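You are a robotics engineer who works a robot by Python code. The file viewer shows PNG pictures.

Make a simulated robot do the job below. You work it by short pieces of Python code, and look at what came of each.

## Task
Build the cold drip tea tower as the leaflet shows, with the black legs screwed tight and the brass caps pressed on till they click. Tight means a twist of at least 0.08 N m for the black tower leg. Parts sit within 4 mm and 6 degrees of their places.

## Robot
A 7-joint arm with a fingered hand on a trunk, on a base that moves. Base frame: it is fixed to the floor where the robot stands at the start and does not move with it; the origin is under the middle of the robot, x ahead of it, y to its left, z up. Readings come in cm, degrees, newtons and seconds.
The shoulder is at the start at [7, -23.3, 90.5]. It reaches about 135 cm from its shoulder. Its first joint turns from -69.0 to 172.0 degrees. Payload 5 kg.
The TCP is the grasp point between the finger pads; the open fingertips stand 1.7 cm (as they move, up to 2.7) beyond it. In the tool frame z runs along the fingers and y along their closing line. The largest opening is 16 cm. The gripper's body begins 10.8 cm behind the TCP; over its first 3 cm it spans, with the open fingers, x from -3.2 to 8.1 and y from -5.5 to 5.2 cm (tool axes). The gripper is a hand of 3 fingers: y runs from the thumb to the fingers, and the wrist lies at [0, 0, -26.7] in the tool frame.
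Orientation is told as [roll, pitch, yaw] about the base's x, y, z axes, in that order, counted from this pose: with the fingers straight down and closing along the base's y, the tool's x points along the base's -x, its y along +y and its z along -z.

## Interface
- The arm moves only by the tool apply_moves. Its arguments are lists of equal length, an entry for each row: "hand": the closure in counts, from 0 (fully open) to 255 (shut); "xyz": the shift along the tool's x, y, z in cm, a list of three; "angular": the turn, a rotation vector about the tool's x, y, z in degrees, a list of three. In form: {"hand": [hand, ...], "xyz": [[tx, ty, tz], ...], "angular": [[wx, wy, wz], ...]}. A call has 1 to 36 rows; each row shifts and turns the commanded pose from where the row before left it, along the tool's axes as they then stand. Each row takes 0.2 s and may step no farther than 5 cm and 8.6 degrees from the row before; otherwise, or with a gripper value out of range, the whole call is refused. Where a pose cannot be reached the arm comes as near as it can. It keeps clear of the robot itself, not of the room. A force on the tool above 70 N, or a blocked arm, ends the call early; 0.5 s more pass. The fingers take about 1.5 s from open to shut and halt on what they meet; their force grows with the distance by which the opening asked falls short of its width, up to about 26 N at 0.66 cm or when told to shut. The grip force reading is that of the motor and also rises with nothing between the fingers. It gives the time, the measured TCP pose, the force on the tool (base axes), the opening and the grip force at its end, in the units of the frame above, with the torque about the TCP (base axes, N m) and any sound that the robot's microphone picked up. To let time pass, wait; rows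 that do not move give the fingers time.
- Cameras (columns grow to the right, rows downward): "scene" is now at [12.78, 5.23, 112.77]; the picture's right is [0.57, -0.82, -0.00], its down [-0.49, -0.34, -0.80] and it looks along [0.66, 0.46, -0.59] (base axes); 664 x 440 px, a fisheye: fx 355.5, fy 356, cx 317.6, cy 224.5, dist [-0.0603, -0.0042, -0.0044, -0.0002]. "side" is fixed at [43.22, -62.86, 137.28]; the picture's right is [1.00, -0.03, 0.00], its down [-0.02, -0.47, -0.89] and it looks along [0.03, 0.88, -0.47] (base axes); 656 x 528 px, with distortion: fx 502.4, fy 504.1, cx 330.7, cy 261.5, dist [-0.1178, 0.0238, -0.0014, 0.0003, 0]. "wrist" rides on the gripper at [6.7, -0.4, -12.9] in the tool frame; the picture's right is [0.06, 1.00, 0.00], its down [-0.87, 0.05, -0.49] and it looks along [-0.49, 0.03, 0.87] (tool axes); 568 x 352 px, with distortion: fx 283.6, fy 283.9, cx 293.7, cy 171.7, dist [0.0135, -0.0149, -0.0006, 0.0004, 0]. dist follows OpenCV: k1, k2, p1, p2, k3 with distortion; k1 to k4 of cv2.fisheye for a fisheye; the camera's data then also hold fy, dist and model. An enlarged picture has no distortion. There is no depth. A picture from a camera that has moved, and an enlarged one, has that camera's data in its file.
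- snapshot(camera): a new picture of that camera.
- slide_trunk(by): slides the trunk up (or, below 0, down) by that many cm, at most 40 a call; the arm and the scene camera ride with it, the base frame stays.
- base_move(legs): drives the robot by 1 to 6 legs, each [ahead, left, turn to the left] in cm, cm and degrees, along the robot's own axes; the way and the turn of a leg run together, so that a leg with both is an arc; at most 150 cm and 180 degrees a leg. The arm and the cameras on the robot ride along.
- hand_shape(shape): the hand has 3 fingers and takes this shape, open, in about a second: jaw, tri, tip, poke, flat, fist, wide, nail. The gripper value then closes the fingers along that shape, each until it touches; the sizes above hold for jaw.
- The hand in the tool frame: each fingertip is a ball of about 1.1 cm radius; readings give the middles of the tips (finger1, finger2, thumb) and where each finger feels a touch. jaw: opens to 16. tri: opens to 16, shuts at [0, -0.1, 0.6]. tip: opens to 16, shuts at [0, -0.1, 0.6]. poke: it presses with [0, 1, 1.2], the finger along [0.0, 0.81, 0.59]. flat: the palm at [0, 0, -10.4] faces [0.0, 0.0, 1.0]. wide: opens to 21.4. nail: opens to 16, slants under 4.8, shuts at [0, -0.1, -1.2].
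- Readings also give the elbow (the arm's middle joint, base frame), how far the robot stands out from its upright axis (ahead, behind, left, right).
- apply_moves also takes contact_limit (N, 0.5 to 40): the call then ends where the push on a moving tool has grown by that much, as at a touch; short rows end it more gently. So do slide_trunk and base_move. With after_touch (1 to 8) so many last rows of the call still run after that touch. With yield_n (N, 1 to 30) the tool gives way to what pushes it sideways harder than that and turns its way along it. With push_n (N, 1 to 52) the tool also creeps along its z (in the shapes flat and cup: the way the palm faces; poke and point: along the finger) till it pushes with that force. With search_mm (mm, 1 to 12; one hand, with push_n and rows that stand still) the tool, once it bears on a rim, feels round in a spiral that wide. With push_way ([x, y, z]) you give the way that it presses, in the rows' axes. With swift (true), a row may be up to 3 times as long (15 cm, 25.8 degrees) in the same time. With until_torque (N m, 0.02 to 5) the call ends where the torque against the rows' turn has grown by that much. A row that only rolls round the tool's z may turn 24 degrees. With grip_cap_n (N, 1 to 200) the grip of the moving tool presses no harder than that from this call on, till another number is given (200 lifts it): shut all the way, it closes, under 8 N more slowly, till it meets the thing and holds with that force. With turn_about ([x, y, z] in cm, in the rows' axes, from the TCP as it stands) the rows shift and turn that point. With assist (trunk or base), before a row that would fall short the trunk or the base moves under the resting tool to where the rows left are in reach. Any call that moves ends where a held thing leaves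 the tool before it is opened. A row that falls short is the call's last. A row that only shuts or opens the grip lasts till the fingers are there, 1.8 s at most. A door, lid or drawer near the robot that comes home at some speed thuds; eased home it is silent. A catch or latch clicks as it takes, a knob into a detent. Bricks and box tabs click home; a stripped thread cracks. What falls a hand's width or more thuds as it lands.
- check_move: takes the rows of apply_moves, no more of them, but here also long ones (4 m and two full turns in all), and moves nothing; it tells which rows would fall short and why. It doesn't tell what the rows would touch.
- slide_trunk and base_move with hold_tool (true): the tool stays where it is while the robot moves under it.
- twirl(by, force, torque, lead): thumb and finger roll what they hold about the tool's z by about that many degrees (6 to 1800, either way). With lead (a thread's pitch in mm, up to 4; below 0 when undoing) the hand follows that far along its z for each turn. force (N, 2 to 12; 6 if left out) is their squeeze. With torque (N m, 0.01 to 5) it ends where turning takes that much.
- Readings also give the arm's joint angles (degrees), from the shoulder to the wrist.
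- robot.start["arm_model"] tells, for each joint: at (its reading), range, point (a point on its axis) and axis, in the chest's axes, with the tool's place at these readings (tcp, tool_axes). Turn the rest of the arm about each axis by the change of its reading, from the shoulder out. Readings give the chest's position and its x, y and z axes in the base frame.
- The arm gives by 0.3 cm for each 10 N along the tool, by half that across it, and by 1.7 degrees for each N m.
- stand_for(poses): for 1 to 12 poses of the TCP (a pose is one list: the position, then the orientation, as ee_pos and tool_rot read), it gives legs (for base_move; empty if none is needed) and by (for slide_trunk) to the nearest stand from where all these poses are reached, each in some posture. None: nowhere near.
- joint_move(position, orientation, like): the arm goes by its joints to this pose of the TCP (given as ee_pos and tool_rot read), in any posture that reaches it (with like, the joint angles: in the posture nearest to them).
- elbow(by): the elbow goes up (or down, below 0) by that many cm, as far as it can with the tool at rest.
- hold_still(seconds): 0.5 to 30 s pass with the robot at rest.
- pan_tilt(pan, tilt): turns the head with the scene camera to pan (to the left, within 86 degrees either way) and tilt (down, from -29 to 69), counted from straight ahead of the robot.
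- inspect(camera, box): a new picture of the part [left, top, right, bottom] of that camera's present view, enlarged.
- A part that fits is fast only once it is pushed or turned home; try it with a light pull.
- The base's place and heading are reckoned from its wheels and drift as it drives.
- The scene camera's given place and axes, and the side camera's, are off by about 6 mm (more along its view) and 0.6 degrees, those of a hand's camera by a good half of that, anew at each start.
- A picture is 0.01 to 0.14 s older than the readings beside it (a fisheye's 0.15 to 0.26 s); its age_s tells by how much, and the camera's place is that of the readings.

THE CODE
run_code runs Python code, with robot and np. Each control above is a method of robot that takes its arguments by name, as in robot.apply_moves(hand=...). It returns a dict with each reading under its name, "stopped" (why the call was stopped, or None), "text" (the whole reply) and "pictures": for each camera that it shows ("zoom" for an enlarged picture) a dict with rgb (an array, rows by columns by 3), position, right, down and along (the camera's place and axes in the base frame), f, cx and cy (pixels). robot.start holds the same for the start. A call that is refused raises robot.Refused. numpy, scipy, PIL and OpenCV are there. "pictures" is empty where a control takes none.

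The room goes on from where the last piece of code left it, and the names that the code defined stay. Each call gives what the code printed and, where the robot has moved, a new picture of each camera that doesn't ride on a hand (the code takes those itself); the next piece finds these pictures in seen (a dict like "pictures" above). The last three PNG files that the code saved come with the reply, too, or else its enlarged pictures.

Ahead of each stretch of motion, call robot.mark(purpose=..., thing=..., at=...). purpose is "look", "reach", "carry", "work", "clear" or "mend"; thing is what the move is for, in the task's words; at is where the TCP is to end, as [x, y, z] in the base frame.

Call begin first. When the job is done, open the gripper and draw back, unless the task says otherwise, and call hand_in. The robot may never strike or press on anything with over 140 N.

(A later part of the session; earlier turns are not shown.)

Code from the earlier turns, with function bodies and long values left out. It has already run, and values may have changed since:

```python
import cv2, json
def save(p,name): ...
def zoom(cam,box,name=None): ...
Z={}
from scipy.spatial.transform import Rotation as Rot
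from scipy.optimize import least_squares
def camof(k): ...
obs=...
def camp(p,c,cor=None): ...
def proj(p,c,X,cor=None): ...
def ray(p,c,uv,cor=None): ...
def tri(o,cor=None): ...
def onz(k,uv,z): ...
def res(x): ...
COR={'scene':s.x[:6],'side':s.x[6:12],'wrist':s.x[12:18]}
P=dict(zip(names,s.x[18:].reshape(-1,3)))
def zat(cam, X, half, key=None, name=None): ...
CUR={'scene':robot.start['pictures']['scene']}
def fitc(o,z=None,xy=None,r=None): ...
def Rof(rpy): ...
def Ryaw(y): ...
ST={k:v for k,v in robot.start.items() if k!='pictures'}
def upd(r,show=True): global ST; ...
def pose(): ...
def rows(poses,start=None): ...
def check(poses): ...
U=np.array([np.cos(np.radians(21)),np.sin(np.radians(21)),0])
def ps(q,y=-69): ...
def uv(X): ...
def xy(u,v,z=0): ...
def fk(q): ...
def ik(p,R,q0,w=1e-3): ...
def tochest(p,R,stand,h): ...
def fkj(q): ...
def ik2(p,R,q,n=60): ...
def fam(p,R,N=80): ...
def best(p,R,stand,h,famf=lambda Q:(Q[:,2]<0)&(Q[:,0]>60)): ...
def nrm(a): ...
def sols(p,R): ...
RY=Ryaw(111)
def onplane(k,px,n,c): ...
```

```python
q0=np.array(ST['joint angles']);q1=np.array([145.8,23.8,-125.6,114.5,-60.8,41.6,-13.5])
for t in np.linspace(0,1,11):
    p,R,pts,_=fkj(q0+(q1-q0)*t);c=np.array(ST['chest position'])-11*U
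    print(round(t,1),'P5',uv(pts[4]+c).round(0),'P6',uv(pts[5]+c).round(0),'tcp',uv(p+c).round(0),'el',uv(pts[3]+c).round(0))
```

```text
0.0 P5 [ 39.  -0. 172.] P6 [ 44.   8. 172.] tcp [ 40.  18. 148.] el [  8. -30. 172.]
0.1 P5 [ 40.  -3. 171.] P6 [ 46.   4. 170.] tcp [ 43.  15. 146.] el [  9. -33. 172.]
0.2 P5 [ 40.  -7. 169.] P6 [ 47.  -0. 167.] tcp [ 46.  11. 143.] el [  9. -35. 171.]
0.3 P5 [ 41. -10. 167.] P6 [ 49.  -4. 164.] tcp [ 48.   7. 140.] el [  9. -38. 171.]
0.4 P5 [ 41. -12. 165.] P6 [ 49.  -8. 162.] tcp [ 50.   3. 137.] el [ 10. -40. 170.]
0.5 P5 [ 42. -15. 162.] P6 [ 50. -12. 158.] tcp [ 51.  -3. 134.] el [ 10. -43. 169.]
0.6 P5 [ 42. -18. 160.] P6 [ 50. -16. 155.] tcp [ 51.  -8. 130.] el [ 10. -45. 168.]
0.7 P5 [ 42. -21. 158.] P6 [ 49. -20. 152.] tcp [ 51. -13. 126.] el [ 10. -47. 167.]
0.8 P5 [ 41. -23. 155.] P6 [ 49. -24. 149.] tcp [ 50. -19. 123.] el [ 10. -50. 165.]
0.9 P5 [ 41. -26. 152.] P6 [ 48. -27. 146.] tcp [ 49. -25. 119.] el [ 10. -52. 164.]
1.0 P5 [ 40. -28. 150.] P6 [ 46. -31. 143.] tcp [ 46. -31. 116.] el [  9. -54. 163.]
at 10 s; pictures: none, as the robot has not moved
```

```python
robot.mark(purpose='mend',thing='wrist clear of the overhead shelf',at=(np.array(ST['ee_pos'])-11*U).tolist())
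r=upd(robot.base_move(legs=[[-11*U[0],-11*U[1],0]]))
if not r['stopped']:
    x,y,hd=ST['robot x, y, heading']
    tgt=[64+x,-8+y,116]
    robot.mark(purpose='reach',thing='black tower leg',at=tgt)
    r=upd(robot.joint_move(position=tgt,orientation=[0,0,99],like=q1.tolist()));print(ST['stands out'])
```

```text
clock: 12.0 | ee_pos: [31.28, 31.47, 147.76] | tool_rot: [-22.8, 11.6, -113.8] | force: [0.3, -0.2, -0.1] | ft_torque: [-0.02, -0.01, 0.0] | opening: 16.0 | finger_force: 0.0 | fingertips: [[1.47, 8.98, 0.59], [-1.56, 9.03, 0.6], [-0.06, -9.25, 0.52]] | joint angles: [158.7, 1.2, -113.1, 87.7, 11.5, 74.1, -83.7] | elbow: [18.57, -24.66, 172.36] | robot x, y, heading: [-10.07, -4.22, -0.1] | stops so far: 1
clock: 15.7 | ee_pos: [53.93, -12.11, 116.05] | tool_rot: [0.1, -0.2, 98.9] | force: [0.2, -0.5, -0.3] | ft_torque: [0.0, -0.01, 0.0] | opening: 16.0 | finger_force: 0.1 | fingertips: [[1.47, 8.98, 0.59], [-1.56, 9.03, 0.6], [-0.06, -9.25, 0.52]] | joint angles: [144.4, 24.7, -122.9, 114.7, -63.5, 41.2, -13.7] | elbow: [28.95, -47.88, 161.9] | robot x, y, heading: [-10.04, -4.21, -0.1] | stops so far: 1
[74.8, 28.0, 28.0, 53.7]
at 16 s; pictures: scene, side
```

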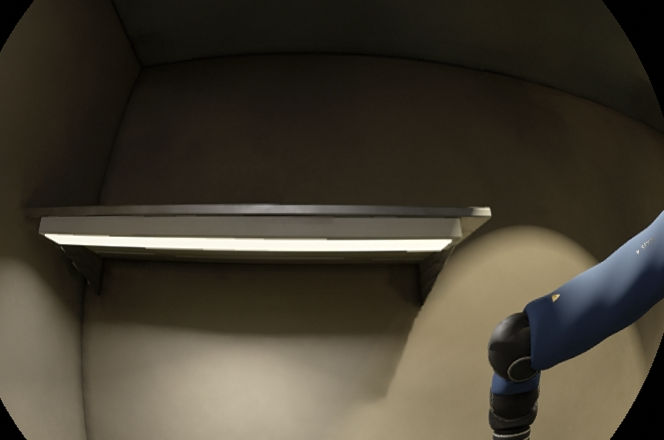

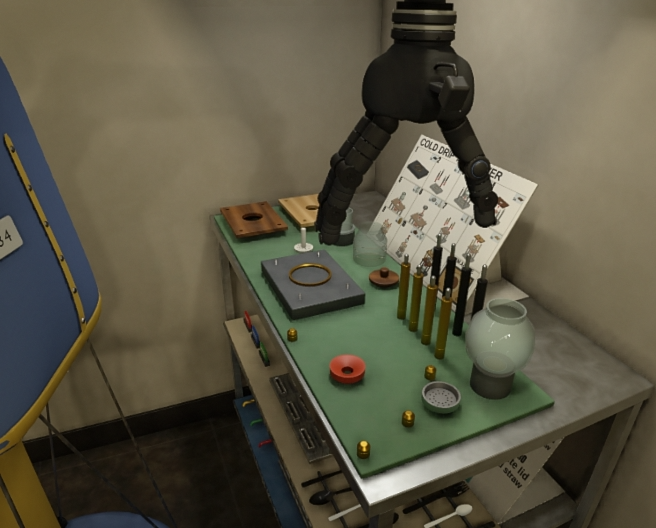

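```python
robot.mark(purpose='reach',thing='black tower leg',at=[43,30.5,116])
r=upd(robot.base_move(legs=[[-9.0,30.0,12]]))
r=upd(robot.pan_tilt(pan=-4,tilt=42));print(ST['chest position'],ST['chest axes'])
save(robot.snapshot(camera='wrist')['pictures']['wrist'],'a.png')
```

```text
clock: 18.4 | ee_pos: [42.2, 29.75, 115.93] | tool_rot: [0.1, -0.2, 110.7] | force: [0.8, -1.0, 0.1] | ft_torque: [-0.01, 0.03, 0.03] | opening: 16.0 | finger_force: 0.1 | fingertips: [[1.47, 8.98, 0.59], [-1.56, 9.03, 0.6], [-0.06, -9.25, 0.52]] | joint angles: [144.4, 24.8, -122.9, 114.7, -63.5, 41.1, -13.7] | elbow: [25.02, -10.25, 161.64] | robot x, y, heading: [-22.34, 24.62, 11.7] | stops so far: 1
clock: 20.1 | ee_pos: [42.2, 29.75, 115.93] | tool_rot: [0.1, -0.2, 110.7] | force: [0.2, -0.5, -0.3] | ft_torque: [-0.01, 0.01, 0.01] | opening: 16.0 | finger_force: 0.0 | fingertips: [[1.47, 8.98, 0.59], [-1.56, 9.03, 0.6], [-0.06, -9.25, 0.52]] | joint angles: [144.4, 24.8, -122.9, 114.7, -63.5, 41.1, -13.7] | elbow: [25.02, -10.25, 161.64] | robot x, y, heading: [-22.34, 24.6, 11.7] | stops so far: 1
[-21.77, 24.36, 120.58] [[0.9787, 0.2053, -0.0038], [-0.2053, 0.9787, 0.003], [0.0043, -0.0021, 1.0]]
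at 20 s; pictures: scene, side, a.png
```

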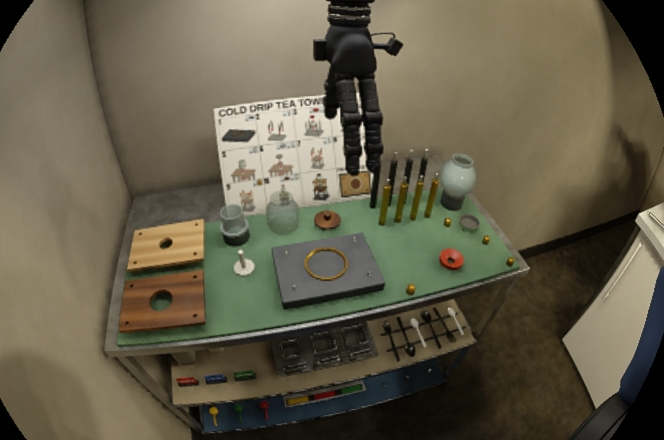

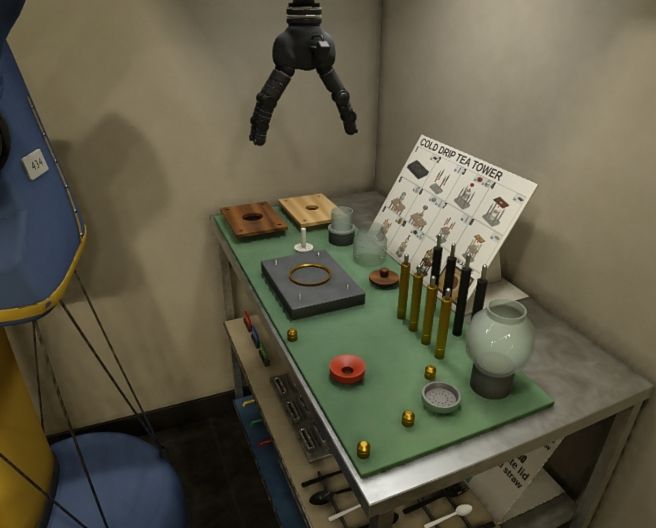

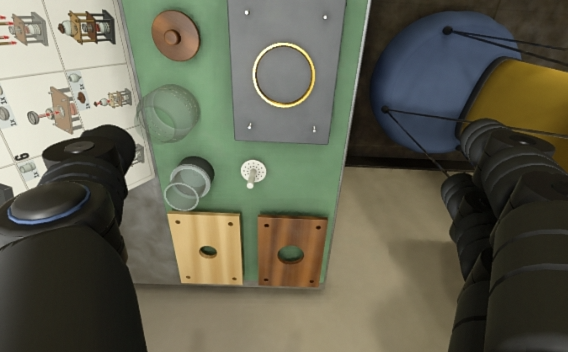

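```python
CUR['scene']=seen['scene']
zat('scene',[42.5,32.4,84],60,'s10','a.png');zat('scene',[67,14,92],55,'s11','b.png');zat('wrist',[42.5,32.4,84],135,'w10','c.png')
for k,ns in(('s10',['sA','sB','sC','sD']),('s11',['K1','K2','K3','K4','G1','G2','G3','G4']),('w10',['sA','sB','sC','sD'])):
    print(k,{n:proj(Z[k],camof(k),P[n]).round(1).tolist() for n in ns})
```

```text
s10 {'sA': [158.8, 441.6], 'sB': [114.5, 246.6], 'sC': [481.1, 184.6], 'sD': [561.1, 365.6]}
s11 {'K1': [138.7, 221.2], 'K2': [232.1, 209.4], 'K3': [323.5, 197.5], 'K4': [414.2, 185.9], 'G1': [186.8, 361.8], 'G2': [282.6, 349.0], 'G3': [378.3, 335.4], 'G4': [472.3, 322.7]}
w10 {'sA': [348.3, 278.0], 'sB': [212.6, 271.0], 'sC': [207.1, 33.2], 'sD': [370.5, 43.4]}
at 20 s; pictures: a.png, b.png, c.png
```

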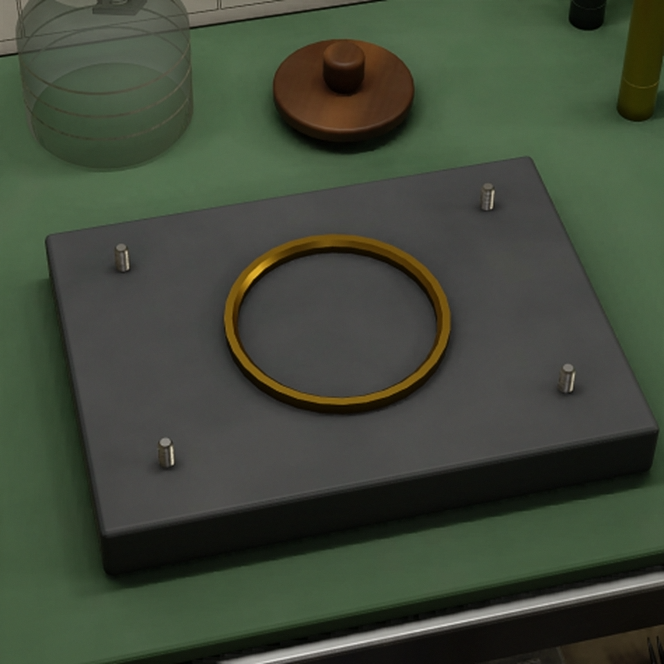

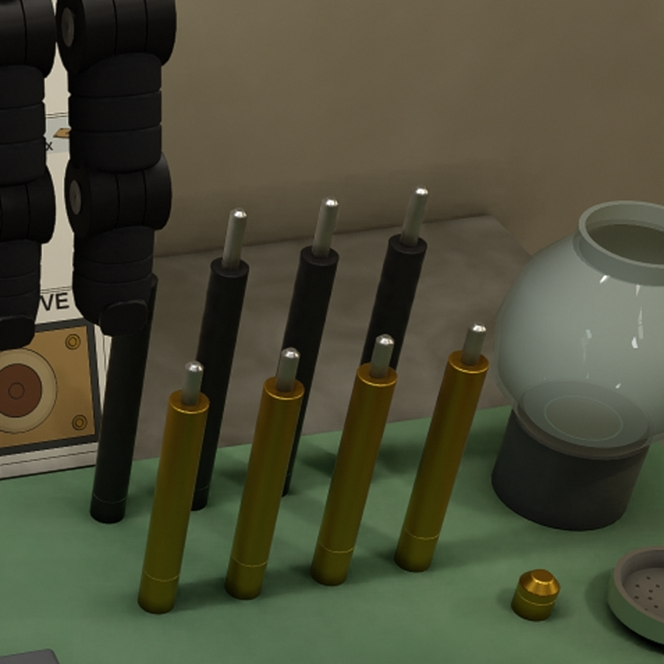

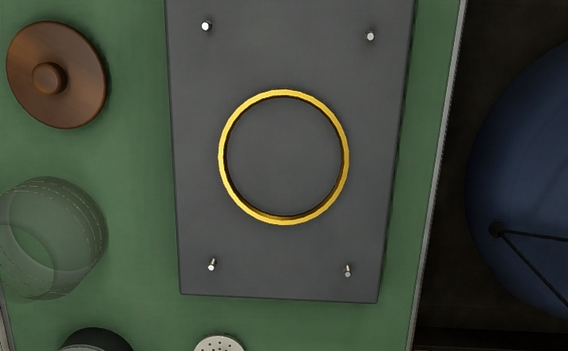

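```python
zat('scene',[35,67,84],62,'s12','a.png');zat('wrist',[35,67,84],100,'w11','b.png');zat('scene',[52,0,83],68,'s13','c.png')
```

```text
at 20 s; pictures: a.png, b.png, c.png
```

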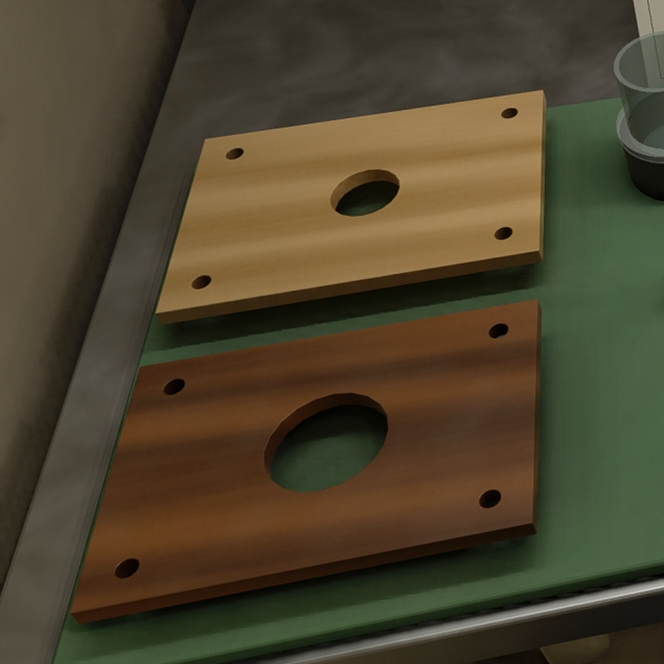

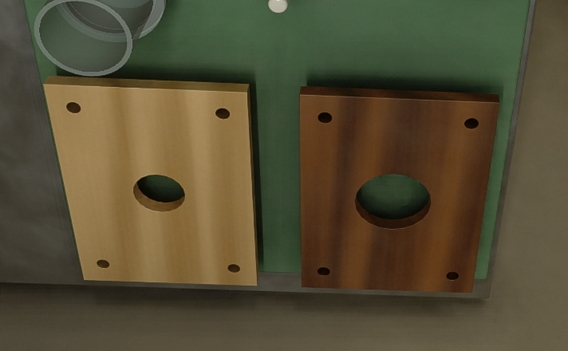

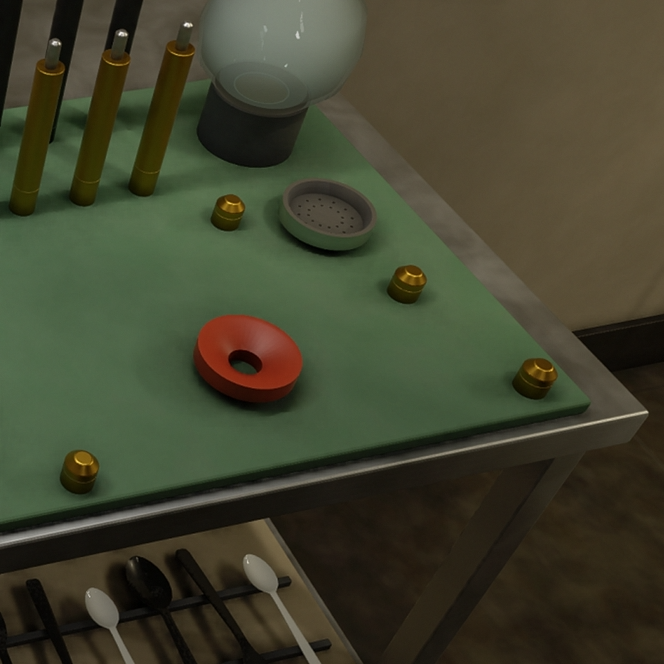

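```python
for k in Z:
    if k not in('s10','s11','s12','s13','w10','w11'): Z[k]['old']=True
def add(k,d):
    for n,px in d.items(): obs.setdefault(n,{})[k]=px
add('s10',{'sA':(165.5,442),'sB':(121.5,247.5),'sC':(488,186.5),'sD':(568.5,367.5)})
add('w10',{'sA':(347.5,274),'sB':(211,267),'sC':(205.5,26.5),'sD':(370.5,36.5)})
add('s11',{'K2':(239,212),'K3':(331,201),'K4':(421.5,189),'G1':(195,364.5),'G2':(290.5,351),'G3':(385,337.5),'G4':(479,326)})
add('s12',{'dA':(127,568),'dB':(174,386.5),'dC':(498.5,330.5),'dD':(490,498.5),'lA':(201.5,282.5),'lB':(234.5,153.5),'lC':(509.5,113),'lD':(503.5,233.5)})
add('w11',{'dA':(452.5,275.5),'dB':(323.5,271.5),'dC':(324.5,117.5),'dD':(471.5,123.5),'lA':(233.5,268.5),'lB':(103,264),'lC':(73,107.5),'lD':(222.5,113.5)})
add('s13',{'cap0':(83,459),'cap1':(232,199),'cap2':(412,271),'cap3':(542,365.5)})
add('s8',{'cap0':(106,360),'cap1':(652,97)});add('d9',{'cap0':(294,299)});add('d8',{'cap1':(552,204),'cap2':(444,435)});add('s7',{'cap2':(432,638)})
add('d5',{'lA':(105,80),'lB':(318,50),'lD':(228.5,208)});add('w5',{'lD':(486,95.5),'lC':(517.5,286.5)});add('s5',{'lC':(325,245.5),'lD':(136,382.5)})
for n in('cA','cB','cC','cD'): obs.pop(n)
COR['D']=np.zeros(3)
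def camp(p,c,cor=None):
    cor=COR if cor is None else cor
    if '_R' not in p: p['_R']=Rot.from_matrix(np.c_[p['right'],p['down'],p['along']]).as_matrix()
    R=p['_R'];d=cor[c];o=p['position']+R@d[:3];R=R@cv2.Rodrigues(np.radians(d[3:]))[0]
    if c=='side' or p.get('old'):
        D=cor['D'];Rz=cv2.Rodrigues(np.array([0,0,np.radians(D[2])]))[0];o=Rz@o+[D[0],D[1],0];R=Rz@R
    return o,R
GROUPS=[['sA','sB','sC','sD'],['K1','K2','K3','K4'],['G1','G2','G3','G4'],['dA','dB','dC','dD','lA','lB','lC','lD'],['cap0','cap1','cap2','cap3']]
KNOWN=[]   # (view, pixel, 3D point known from the arm's readings, sigma cm)
def ba(verbose=True):
    global COR,P
    names=list(obs)
    def res(x):
        cor={'scene':x[:6],'side':x[6:12],'wrist':x[12:18],'D':x[18:21]}
        Q=dict(zip(names,x[21:].reshape(-1,3)));r=[]
        for n in names:
            for k,px in obs[n].items():
                sg=np.hypot(0.7,Z[k]['f']*(0.0010 if Z[k].get('old') and k[0]!='d' else 0.0004))
                r+=list((proj(Z[k],camof(k),Q[n],cor)-px)/sg)
        for k,px,X,sg in KNOWN:
            o,d=ray(Z[k],camof(k),px,cor);r+=list(np.cross(d,X-o)/sg)
        for c,s in(('scene',1),('side',1),('wrist',.55)):
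            r+=list(cor[c][:3]/(np.array([.35,.35,.6])*s))+list(cor[c][3:]/(.4*s))
        r+=list(cor['D']/1.)
        for g in GROUPS:
            z=np.array([Q[n][2] for n in g]);r+=list((z-z.mean())/0.03)
        return np.array(r)
    s=least_squares(res,np.r_[COR['scene'],COR['side'],COR['wrist'],COR['D'],np.concatenate([tri(obs[n]) for n in names])],loss='soft_l1')
    COR={'scene':s.x[:6],'side':s.x[6:12],'wrist':s.x[12:18],'D':s.x[18:21]};P.update(dict(zip(names,s.x[21:].reshape(-1,3))))
    print(COR,np.sqrt((s.fun**2).mean()))
    if verbose:
        for n in names: print(n,P[n],{k:np.round(proj(Z[k],camof(k),P[n])-px,1).tolist() for k,px in obs[n].items()})
ba()
for g in 'sdl':
    for a,b_ in('AB','BC','DC','AD'):
        v=P[g+b_]-P[g+a];print(g,a,b_,round(np.linalg.norm(v),2),round(np.degrees(np.arctan2(v[1],v[0])),2),end=' | ')
robot.mark(purpose='reach',thing='black tower leg',at=ST['ee_pos'])
r=upd(robot.hand_shape(shape='tip'))
```

```text
{'scene': array([-0.46, -0.2 , -0.39, -0.03, -0.01, -0.07]), 'side': array([ 0.43, -0.18,  0.28,  0.15,  0.13, -0.19]), 'wrist': array([-0.05,  0.  ,  0.67, -0.02,  0.03,  0.15]), 'D': array([-0.05, -0.17, -0.14])} 0.45299178341147456
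sA [34.88 37.86 85.34] {'s1': [0.4, -0.8], 'd1': [0.1, -0.5], 'w1': [0.3, -0.4], 's10': [0.4, 0.6], 'w10': [-0.2, 0.1]}
sB [44.6  41.58 85.34] {'s1': [0.5, 0.3], 'd1': [-0.3, -1.2], 'w1': [0.5, 0.5], 's10': [0.1, 0.3], 'w10': [0.0, -0.1]}
sC [50.32 26.65 85.35] {'s1': [-0.3, -0.1], 'd1': [0.2, 0.0], 'w1': [0.2, 0.3], 's10': [0.2, 0.1], 'w10': [0.1, -0.0]}
sD [40.62 22.92 85.35] {'s1': [0.0, -0.2], 'd1': [0.1, 0.3], 'w1': [-0.1, -0.0], 's10': [0.2, 0.3], 'w10': [-0.2, 0.2]}
K1 [67.19 22.4  98.26] {'s2': [-0.9, 1.3], 'd2': [0.6, -0.8], 'w2': [-1.0, -0.5]}
K2 [68.85 18.21 98.25] {'s2': [-0.7, -0.2], 'd2': [-0.1, 0.2], 'w2': [0.1, 0.8], 's11': [0.4, 0.2]}
K3 [70.46 14.   98.25] {'s2': [-0.1, -0.2], 'd2': [-0.3, 0.2], 'w2': [0.2, 0.2], 's11': [0.2, -0.3]}
K4 [72.09  9.78 98.26] {'s2': [-0.4, -0.3], 'd2': [-0.0, 0.4], 's11': [0.1, -0.1]}
G1 [60.71 19.93 95.3 ] {'s2': [0.4, 1.0], 'd2': [0.3, -0.1], 'w2': [0.2, -0.1], 's11': [-0.2, 0.3]}
G2 [62.31 15.75 95.29] {'s2': [0.5, -0.4], 'd2': [0.2, -0.6], 'w2': [0.1, -0.1], 's11': [-0.0, 0.6]}
G3 [63.95 11.53 95.29] {'s2': [-0.9, -0.9], 'd2': [-0.0, 0.2], 'w2': [-0.2, 1.0], 's11': [0.4, 0.6]}
G4 [65.52  7.27 95.28] {'s2': [-0.7, -0.3], 'd2': [-0.1, 0.0], 's11': [0.5, -0.3]}
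dA [18.96 71.44 84.26] {'s3': [0.1, 0.1], 'd3': [0.2, 0.5], 'w3': [0.1, -0.1], 's12': [0.2, 0.3], 'w11': [-0.3, 0.5]}
dB [28.68 75.17 84.26] {'s3': [0.5, 0.2], 'd3': [-0.2, 0.1], 'w3': [0.4, -0.4], 's12': [0.0, 0.0], 'w11': [-0.2, -0.1]}
dC [34.41 60.26 84.24] {'s3': [-0.2, -0.4], 'd3': [0.6, -0.1], 'w3': [-0.2, -0.2], 's12': [0.0, -0.2], 'w11': [0.3, 0.1]}
dD [24.68 56.53 84.25] {'s3': [0.1, -0.4], 'd3': [-0.1, 0.3], 'w3': [-0.3, 0.0], 's12': [0.0, 0.1], 'w11': [0.0, 0.3]}
lA [35.39 77.75 84.25] {'s3': [0.2, 0.6], 'd3': [-0.3, 0.3], 's12': [-0.4, -0.6], 'w11': [0.1, -0.3], 'd5': [-0.2, 0.1]}
lB [45.1  81.48 84.25] {'s3': [0.2, 0.3], 'd3': [-0.5, -0.0], 's12': [-0.2, 0.0], 'w11': [-0.2, -0.5], 'd5': [0.0, -0.4]}
lC [50.84 66.57 84.25] {'s3': [0.5, -0.3], 'w3': [0.0, 0.0], 's12': [-0.6, -0.3], 'w11': [0.4, -0.2], 'w5': [-0.5, 0.4], 's5': [-0.4, 0.2]}
lD [41.12 62.84 84.24] {'s3': [0.2, -0.1], 'd3': [-0.2, -0.1], 'w3': [0.0, 0.1], 's12': [-0.3, -0.5], 'w11': [0.2, -0.1], 'd5': [-0.5, -0.3], 'w5': [-0.4, -0.1], 's5': [0.4, -0.3]}
stem [40.98 50.83 87.19] {'s1': [-0.5, -0.0], 'd1': [0.8, -0.2], 'w3': [-0.4, -0.6]}
cap1 [62.73  1.99 83.42] {'s4': [-0.3, -0.7], 'd4': [-0.6, 0.6], 's13': [-0.1, 0.3], 's8': [-0.6, 0.8], 'd8': [1.1, 0.4]}
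cap2 [57.23 -8.37 83.38] {'s4': [1.5, -0.3], 'd4': [-0.4, -0.6], 's13': [0.1, -0.3], 'd8': [0.2, 0.2], 's7': [-0.7, 0.2]}
cap3 [ 50.03 -13.95  83.37] {'s4': [2.0, 1.3], 'd4': [-0.1, -1.2], 's13': [-1.3, -1.3]}
cap0 [39.27 13.39 83.4 ] {'s13': [-0.4, -1.0], 's8': [-0.1, 0.5], 'd9': [-0.5, 1.3]}
s A B 10.4 20.92 | s B C 15.99 -69.04 | s D C 10.4 21.04 | s A D 16.01 -69.01 | d A B 10.41 21.04 | d B C 15.98 -68.98 | d D C 10.42 20.93 | d A D 15.96 -69.01 | l A B 10.4 21.01 | l B C 15.97 -68.95 | l D C 10.41 21.03 | l A D 15.98 -69.0 | clock: 21.1 | ee_pos: [42.2, 29.75, 115.93] | tool_rot: [0.1, -0.2, 110.7] | force: [-0.2, -0.4, -0.1] | ft_torque: [0.0, -0.02, -0.01] | opening: 16.0 | finger_force: 0.1 | fingertips: [[1.47, 8.98, 0.59], [-1.56, 9.03, 0.6], [-0.06, -9.25, 0.52]] | joint angles: [144.4, 24.8, -122.9, 114.7, -63.5, 41.1, -13.7] | elbow: [25.02, -10.25, 161.64] | robot x, y, heading: [-22.33, 24.6, 11.7] | stops so far: 1
at 21 s; pictures: scene, side
```

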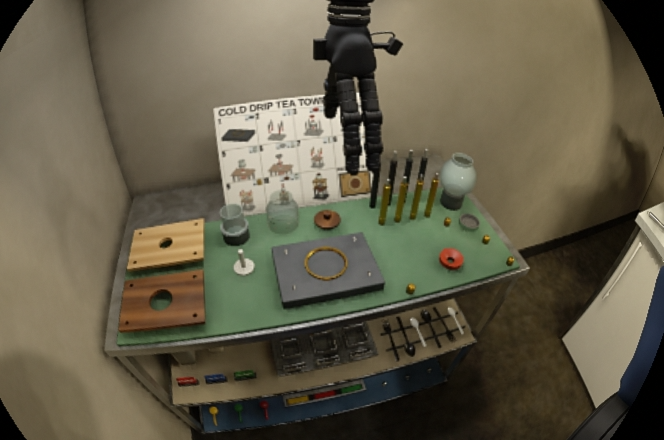

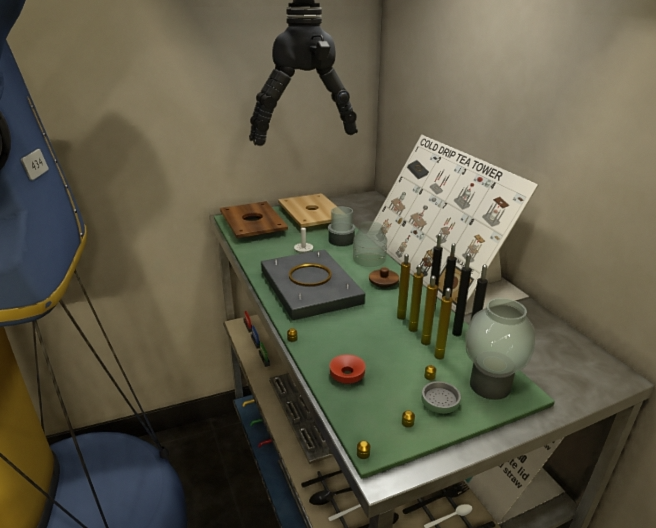

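```python
from scipy.spatial.transform import Slerp
HAND=[0]
def cnt(op): return int(np.clip(round(255*(1-op/16.)),0,255))
def curve(pts,rad):
    pts=[np.asarray(p,float) for p in pts];out=[pts[0]]
    for i in range(1,len(pts)-1):
        a,b,c=pts[i-1],pts[i],pts[i+1];la,lc=np.linalg.norm(a-b),np.linalg.norm(c-b)
        r_=rad[i-1] if isinstance(rad,(list,tuple)) else rad
        ra=min(r_,la*(1 if i==1 else .5));rc=min(r_,lc*(1 if i==len(pts)-2 else .5))
        s,e=b+(a-b)/max(la,1e-9)*ra,b+(c-b)/max(lc,1e-9)*rc
        out+=[(1-t)**2*s+2*t*(1-t)*b+t*t*e for t in np.linspace(0,1,15)]
    out.append(pts[-1]);out=np.array(out);L=np.r_[0,np.cumsum(np.linalg.norm(np.diff(out,axis=0),axis=1)+1e-9)]
    return out,L
def plan(wps,R=None,hand=None,rad=5,vmax=4.0,acc=1.0,v0=None,rspan=(0,1),hspan=(0,1),vend=None):
    p,Rc=pose();R=Rc if R is None else R
    out,L=curve([p]+list(wps),rad);Lt=L[-1]
    ang=np.degrees(Rot.from_matrix(Rc.T@R).magnitude())
    if ang>1 and Lt>1: vmax=min(vmax,5.4*Lt*(rspan[1]-rspan[0])/ang)
    s=np.linspace(0,Lt,400);v=np.minimum(vmax,np.minimum(np.sqrt((v0 or .3)**2+2*acc*s),np.sqrt((vend or .25)**2+2*acc*.8*(Lt-s))))
    t=np.r_[0,np.cumsum(np.diff(s)/v[1:])];n=max(1,int(np.ceil(t[-1])))
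    if Lt<=1: n=max(n,int(np.ceil(ang/5)))
    ss=np.interp(np.linspace(0,t[-1],n+1)[1:],t,s);f=ss/max(Lt,1e-9)
    sm=lambda x:(lambda y:y*y*(3-2*y))(np.clip(x,0,1))
    Rs=Slerp([0,1],Rot.from_matrix([Rc,R]))(sm((f-rspan[0])/(rspan[1]-rspan[0]))).as_matrix()
    poses=[(np.array([np.interp(a,L,out[:,j]) for j in range(3)]),Q) for a,Q in zip(ss,Rs)]
    h1=HAND[0] if hand is None else hand
    hs=[int(round(HAND[0]+(h1-HAND[0])*np.clip((a-hspan[0])/(hspan[1]-hspan[0]),0,1))) for a in f]
    return poses,hs
def run(poses,hs,show=True,chk=True,**kw):
    xs,ws=rows(poses)
    if chk and len(xs)<=36:
        t=robot.check_move(hand=hs,xyz=xs,angular=ws)['text']
        if 'would fall short' in t: raise RuntimeError(t)
    for i in range(0,len(xs),36):
        r=upd(robot.apply_moves(hand=hs[i:i+36],xyz=xs[i:i+36],angular=ws[i:i+36],**kw),show);HAND[0]=hs[min(i+35,len(hs)-1)]
        if r['stopped']: break
    return r
def go(wps,R=None,hand=None,kw={},**k): return run(*plan(wps,R,hand,**k),**kw)
def grip(h,n=1,**kw):
    r=upd(robot.apply_moves(hand=[h]*n,xyz=[[0,0,0]]*n,angular=[[0,0,0]]*n,**kw));HAND[0]=h;return r
def mk(purpose,thing,at): robot.mark(purpose=purpose,thing=thing,at=[float(a) for a in at])
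def at(p,z): return np.array([p[0],p[1],z],float)
def tips(): p,R=pose();return p+np.array(ST['fingertips'])@R.T
def wsnap(key=None,name=None):
    p=robot.snapshot(camera='wrist')['pictures']['wrist']
    if key:Z[key]=p
    if name:save(p,name)
    return p
mk('reach','black tower leg',at(P['K1'],94.5))
r=go([at(P['K1'],110),at(P['K1'],102)],RY,cnt(4.5),rad=8)
wsnap('w12','a.png');zat('wrist',at(P['K1'],95),110,'w13','b.png');zat('side',at(P['K1'],101),55,'d10','c.png');print(tips())
```

```text
clock: 24.1 | ee_pos: [67.21, 22.41, 101.82] | tool_rot: [0.1, -0.2, 110.7] | force: [0.3, 0.6, 0.0] | ft_torque: [-0.01, 0.01, 0.0] | opening: 4.31 | finger_force: 0.0 | fingertips: [[1.53, 3.28, 0.55], [-1.51, 3.12, 0.63], [-0.01, -3.21, 0.39]] | joint angles: [125.4, 24.6, -130.7, 87.1, -67.4, 32.9, -41.4] | elbow: [36.88, -8.02, 148.47] | joints allow a turn about the tool's z of: [220.0, -130.0] | robot x, y, heading: [-22.33, 24.6, 11.7] | stops so far: 1
[[ 64.68  19.82 101.27]
 [ 63.76  22.72 101.2 ]
 [ 70.21  23.56 101.42]]
at 24 s; pictures: scene, side, a.png, b.png, c.png
```

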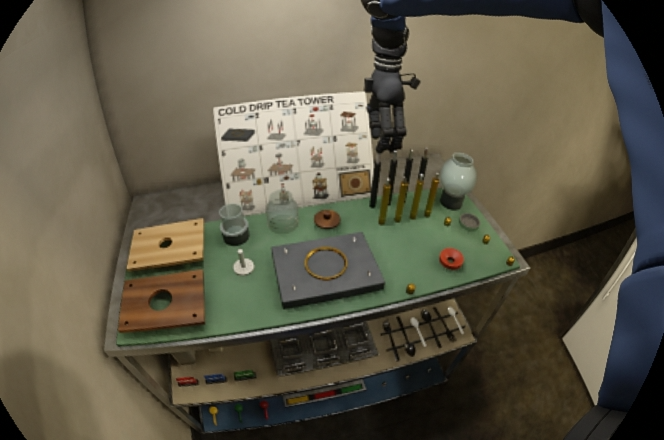

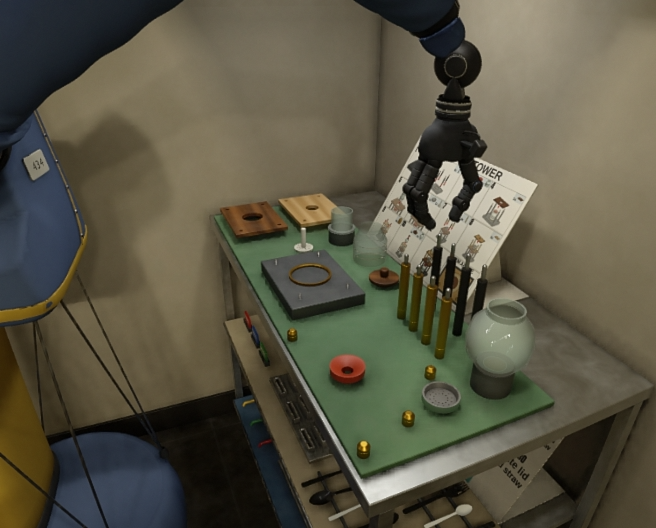

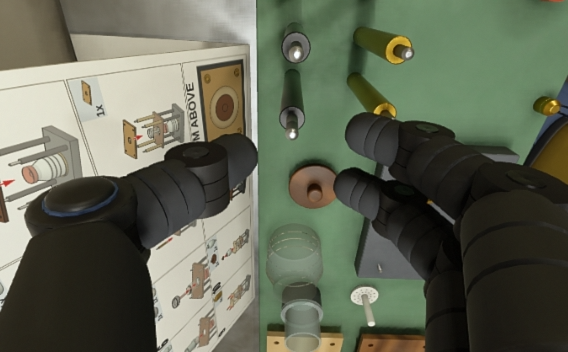

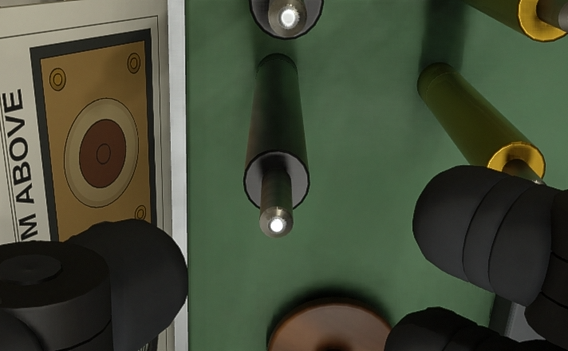

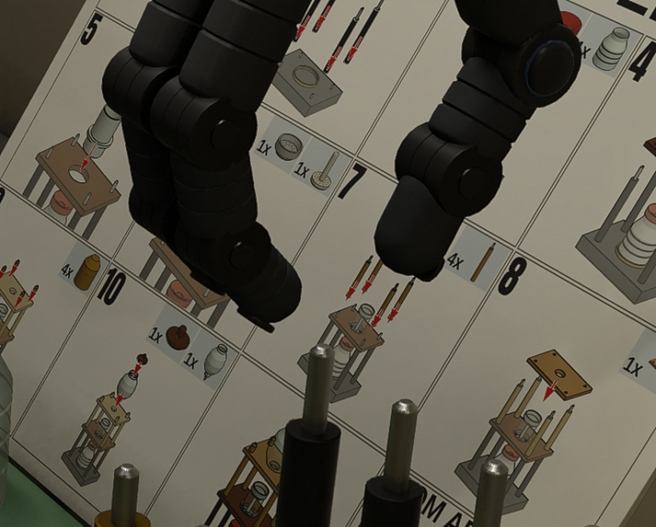

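```python
print(proj(Z['w13'],'wrist',P['K1']),proj(Z['w13'],'wrist',P['K2']),proj(Z['w12'],'wrist',P['G2']),proj(Z['w12'],'wrist',P['cap0']),proj(Z['w12'],'wrist',P['sB']))
zat('wrist',at(P['K2'],97)-3.5*U,85,'w14','a.png');zat('wrist',P['sB'],55,'w15','b.png');zat('wrist',P['cap0'],50,'w16','c.png')
print(proj(Z['w14'],'wrist',P['K2']),proj(Z['w14'],'wrist',P['G2']),proj(Z['w15'],'wrist',P['sB']),proj(Z['w15'],'wrist',P['stem']),proj(Z['w16'],'wrist',P['cap0']))
```

```text
[286.71 220.93] [297.7   13.45] [411.27  53.98] [556.07 109.74] [381.58 271.06]
[ 81.2  173.85] [451.73 177.07] [287.02 178.29] [238.84 447.8 ] [497.5  180.24]
at 24 s; pictures: a.png, b.png, c.png
```

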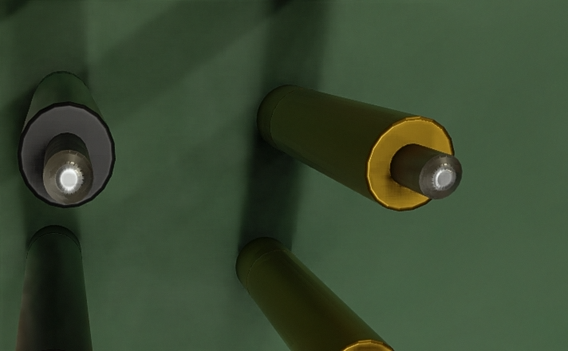

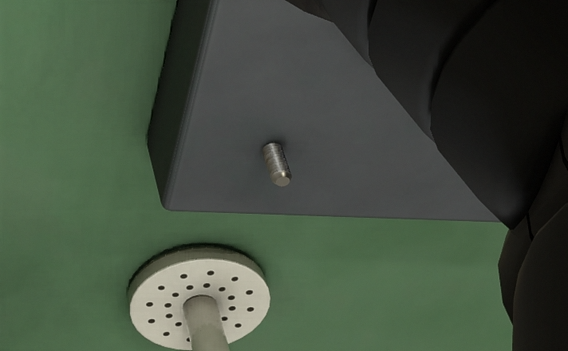

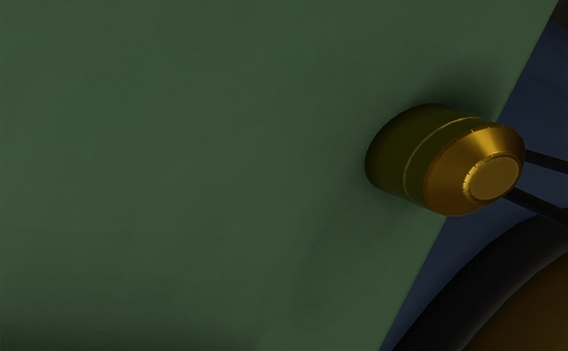

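```python
add('w13',{'K1':(277,224)});add('w14',{'K2':(69,178),'G2':(443,177)});add('w15',{'sB':(281.5,181)});add('w16',{'cap0':(493,178)})
ba(False)
for n in ['sA','sB','sC','sD','K1','K2','K3','K4','G2','cap0']: print(n,P[n],{k:np.round(proj(Z[k],camof(k),P[n])-px,1).tolist() for k,px in obs[n].items()})
p,R=pose();w=Z['w13'];print((w['position']-p)@R, w['_R'].T@R)
```

```text
{'scene': array([-0.3 , -0.16, -0.43,  0.04, -0.14, -0.2 ]), 'side': array([ 0.72, -0.16,  0.09,  0.17, -0.01, -0.32]), 'wrist': array([ 0.  ,  0.  ,  0.63, -0.  , -0.01, -0.03]), 'D': array([-0.01, -0.15, -0.12])} 0.4993773557935952
sA [34.91 37.85 85.34] {'s1': [0.2, -0.9], 'd1': [-0.0, -0.7], 'w1': [-0.0, -0.5], 's10': [0.4, 0.6], 'w10': [-0.4, 0.0]}
sB [44.64 41.63 85.34] {'s1': [0.2, 0.0], 'd1': [-0.1, -1.5], 'w1': [0.8, 0.7], 's10': [-0.5, 0.1], 'w10': [-0.6, 0.1], 'w15': [0.7, -0.8]}
sC [50.4  26.67 85.35] {'s1': [-0.4, 0.0], 'd1': [-0.3, -0.0], 'w1': [0.1, 0.2], 's10': [0.3, 0.4], 'w10': [-0.4, -0.1]}
sD [40.7  22.91 85.35] {'s1': [-0.2, -0.2], 'd1': [-0.2, 0.0], 'w1': [-0.2, -0.2], 's10': [0.3, 0.4], 'w10': [-0.7, 0.0]}
K1 [67.34 22.53 98.29] {'s2': [-2.0, 1.1], 'd2': [0.9, -1.1], 'w2': [-0.4, -0.1], 'w13': [0.1, -0.1]}
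K2 [68.98 18.32 98.29] {'s2': [-1.5, -0.2], 'd2': [-0.3, -0.0], 'w2': [0.3, 0.8], 's11': [-0.3, 0.1], 'w14': [0.1, -0.2]}
K3 [70.62 14.08 98.28] {'s2': [-0.2, -0.1], 'd2': [-0.3, 0.3], 'w2': [0.1, 0.2], 's11': [0.2, -0.5]}
K4 [72.27  9.85 98.29] {'s2': [-0.5, -0.2], 'd2': [-0.1, 0.5], 's11': [0.1, -0.2]}
G2 [62.46 15.78 95.31] {'s2': [1.0, -0.2], 'd2': [0.4, -0.3], 'w2': [-0.3, -0.2], 's11': [0.4, 0.6], 'w14': [-0.1, 0.2]}
cap0 [39.41 13.33 83.38] {'s13': [0.4, -1.0], 's8': [1.2, 0.9], 'd9': [0.1, 2.3], 'w16': [-0.1, 0.9]}
[  6.76  -0.5  -13.04] [[ 0.06  1.    0.  ]
 [-0.87  0.05 -0.49]
 [-0.49  0.03  0.87]]
at 24 s; pictures: none, as the robot has not moved
```

```python
g=at(P['K1'],94.5)+0.27*U
mk('reach','black tower leg',g)
r=go([at(g,99),g],RY,cnt(3.0),rad=2,vmax=2.5,hspan=(0.1,1))
r=grip(255,1,grip_cap_n=14)
print(tips())
zat('wrist',at(P['K1'],95),110,'w17','a.png');zat('side',at(P['K1'],91),62,'d11','b.png');zat('scene',at(P['K1'],92),55,'s14','c.png')
```

```text
clock: 25.6 | ee_pos: [67.7, 22.53, 94.63] | tool_rot: [0.0, 0.4, 111.3] | force: [-0.1, 0.3, 0.0] | ft_torque: [-0.01, 0.04, 0.04] | opening: 2.8 | finger_force: 0.2 | fingertips: [[1.46, 2.55, 0.64], [-1.47, 2.47, 0.57], [0.04, -2.55, 0.48]] | joint angles: [119.7, 25.2, -129.5, 87.5, -65.7, 27.1, -40.6] | elbow: [39.13, -8.17, 144.21] | joints allow a turn about the tool's z of: [220.0, -140.0] | robot x, y, heading: [-22.34, 24.6, 11.7] | stops so far: 1
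clock: 27.3 | ee_pos: [67.68, 22.53, 94.63] | tool_rot: [0.0, 0.4, 111.3] | force: [0.2, 0.8, 0.6] | mean force: [-0.05, 0.12, 0.03] | ft_torque: [0.02, 0.03, -0.02] | opening: 0.49 | finger_force: 10.9 | fingertips: [[1.56, 1.0, 0.65], [-1.5, 1.39, 0.67], [0.07, -1.41, 0.47]] | touch: [[0.7, 0.76, 0.67], [-0.86, 0.89, 0.62], [-0.06, -0.56, 0.58]] | joint angles: [119.7, 25.3, -129.5, 87.5, -65.7, 27.1, -40.6] | elbow: [39.13, -8.17, 144.21] | joints allow a turn about the tool's z of: [220.0, -140.0] | robot x, y, heading: [-22.33, 24.6, 11.7] | stops so far: 1
[[67.32 20.71 93.99]
 [65.84 23.42 93.95]
 [69.02 22.97 94.16]]
at 27 s; pictures: scene, side, a.png, b.png, c.png
```

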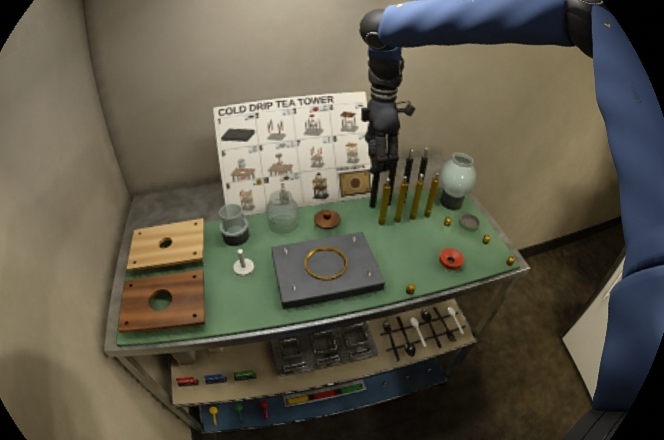

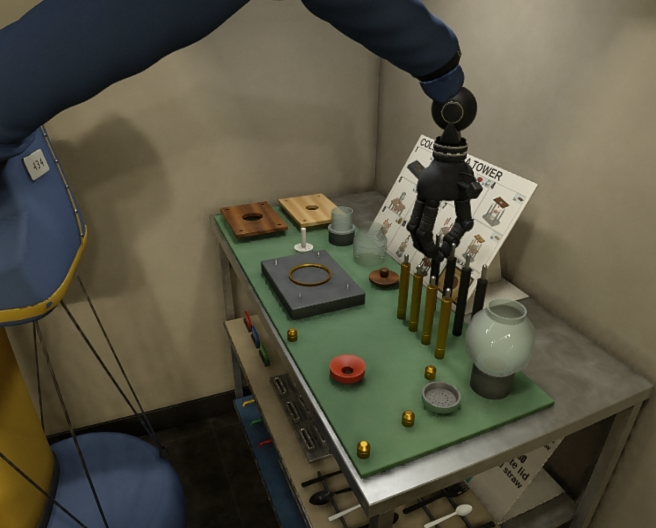

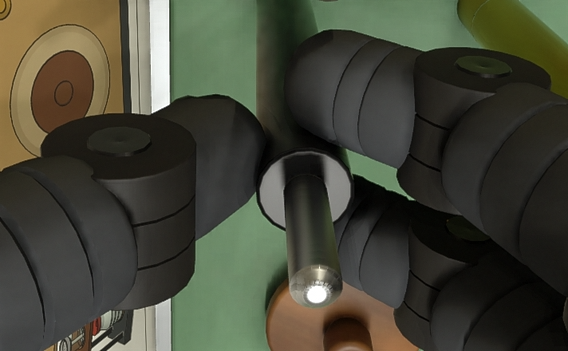

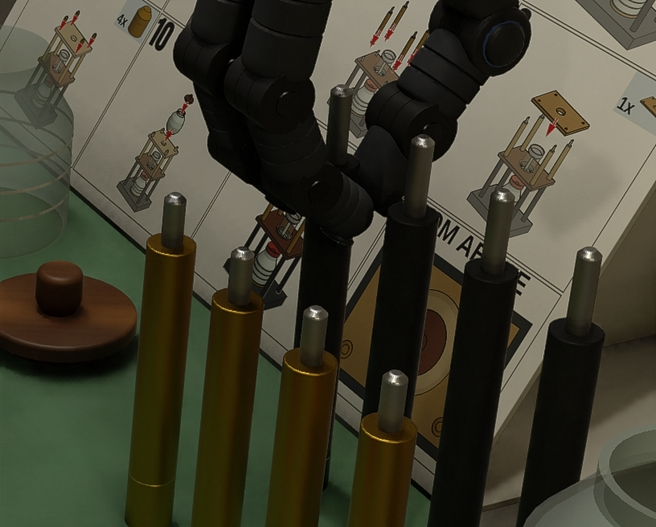

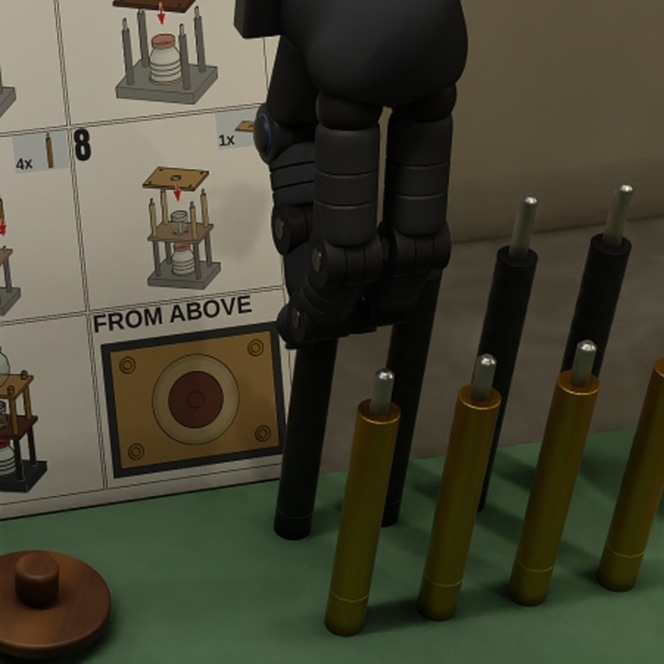

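```python
def touchc():
    t=np.array(ST['touch'],float);A=np.c_[2*t[:,:2],np.ones(3)];s=np.linalg.solve(A,(t[:,:2]**2).sum(1));return s[:2],np.sqrt(s[2]+s[0]**2+s[1]**2)
print(touchc())
p,R=pose();off=p-at(P['K1'],p[2]);print(off)
tg=at(P['sB'],99.5)+off
mk('carry','black tower leg',tg)
r=go([at(p,105),at(tg,105),tg],RY,rad=5,vmax=3.5)
zat('wrist',at(P['sB'],89),100,'w18','a.png');zat('side',at(P['sB'],93),62,'d12','b.png');zat('scene',at(P['sB'],92),55,'s15','c.png')
```

```text
(array([-0.12,  0.35]), np.float64(0.9148780920735149))
[ 0.34 -0.    0.  ]
clock: 30.9 | ee_pos: [44.89, 41.69, 99.56] | tool_rot: [0.0, -0.1, 111.1] | force: [-0.2, 0.0, -1.0] | ft_torque: [0.01, -0.02, -0.01] | opening: 0.39 | finger_force: 14.6 | fingertips: [[1.49, 0.9, 0.59], [-1.5, 1.39, 0.67], [0.01, -1.29, 0.51]] | touch: [[0.67, 0.69, 0.58], [-0.86, 1.02, 0.65], [-0.09, -0.38, 0.54]] | joint angles: [122.4, 16.5, -114.0, 107.9, -67.1, 24.9, -9.5] | elbow: [38.1, 0.58, 148.6] | joints allow a turn about the tool's z of: [180.0, -170.0] | robot x, y, heading: [-22.34, 24.6, 11.7] | stops so far: 1
at 31 s; pictures: scene, side, a.png, b.png, c.png
```

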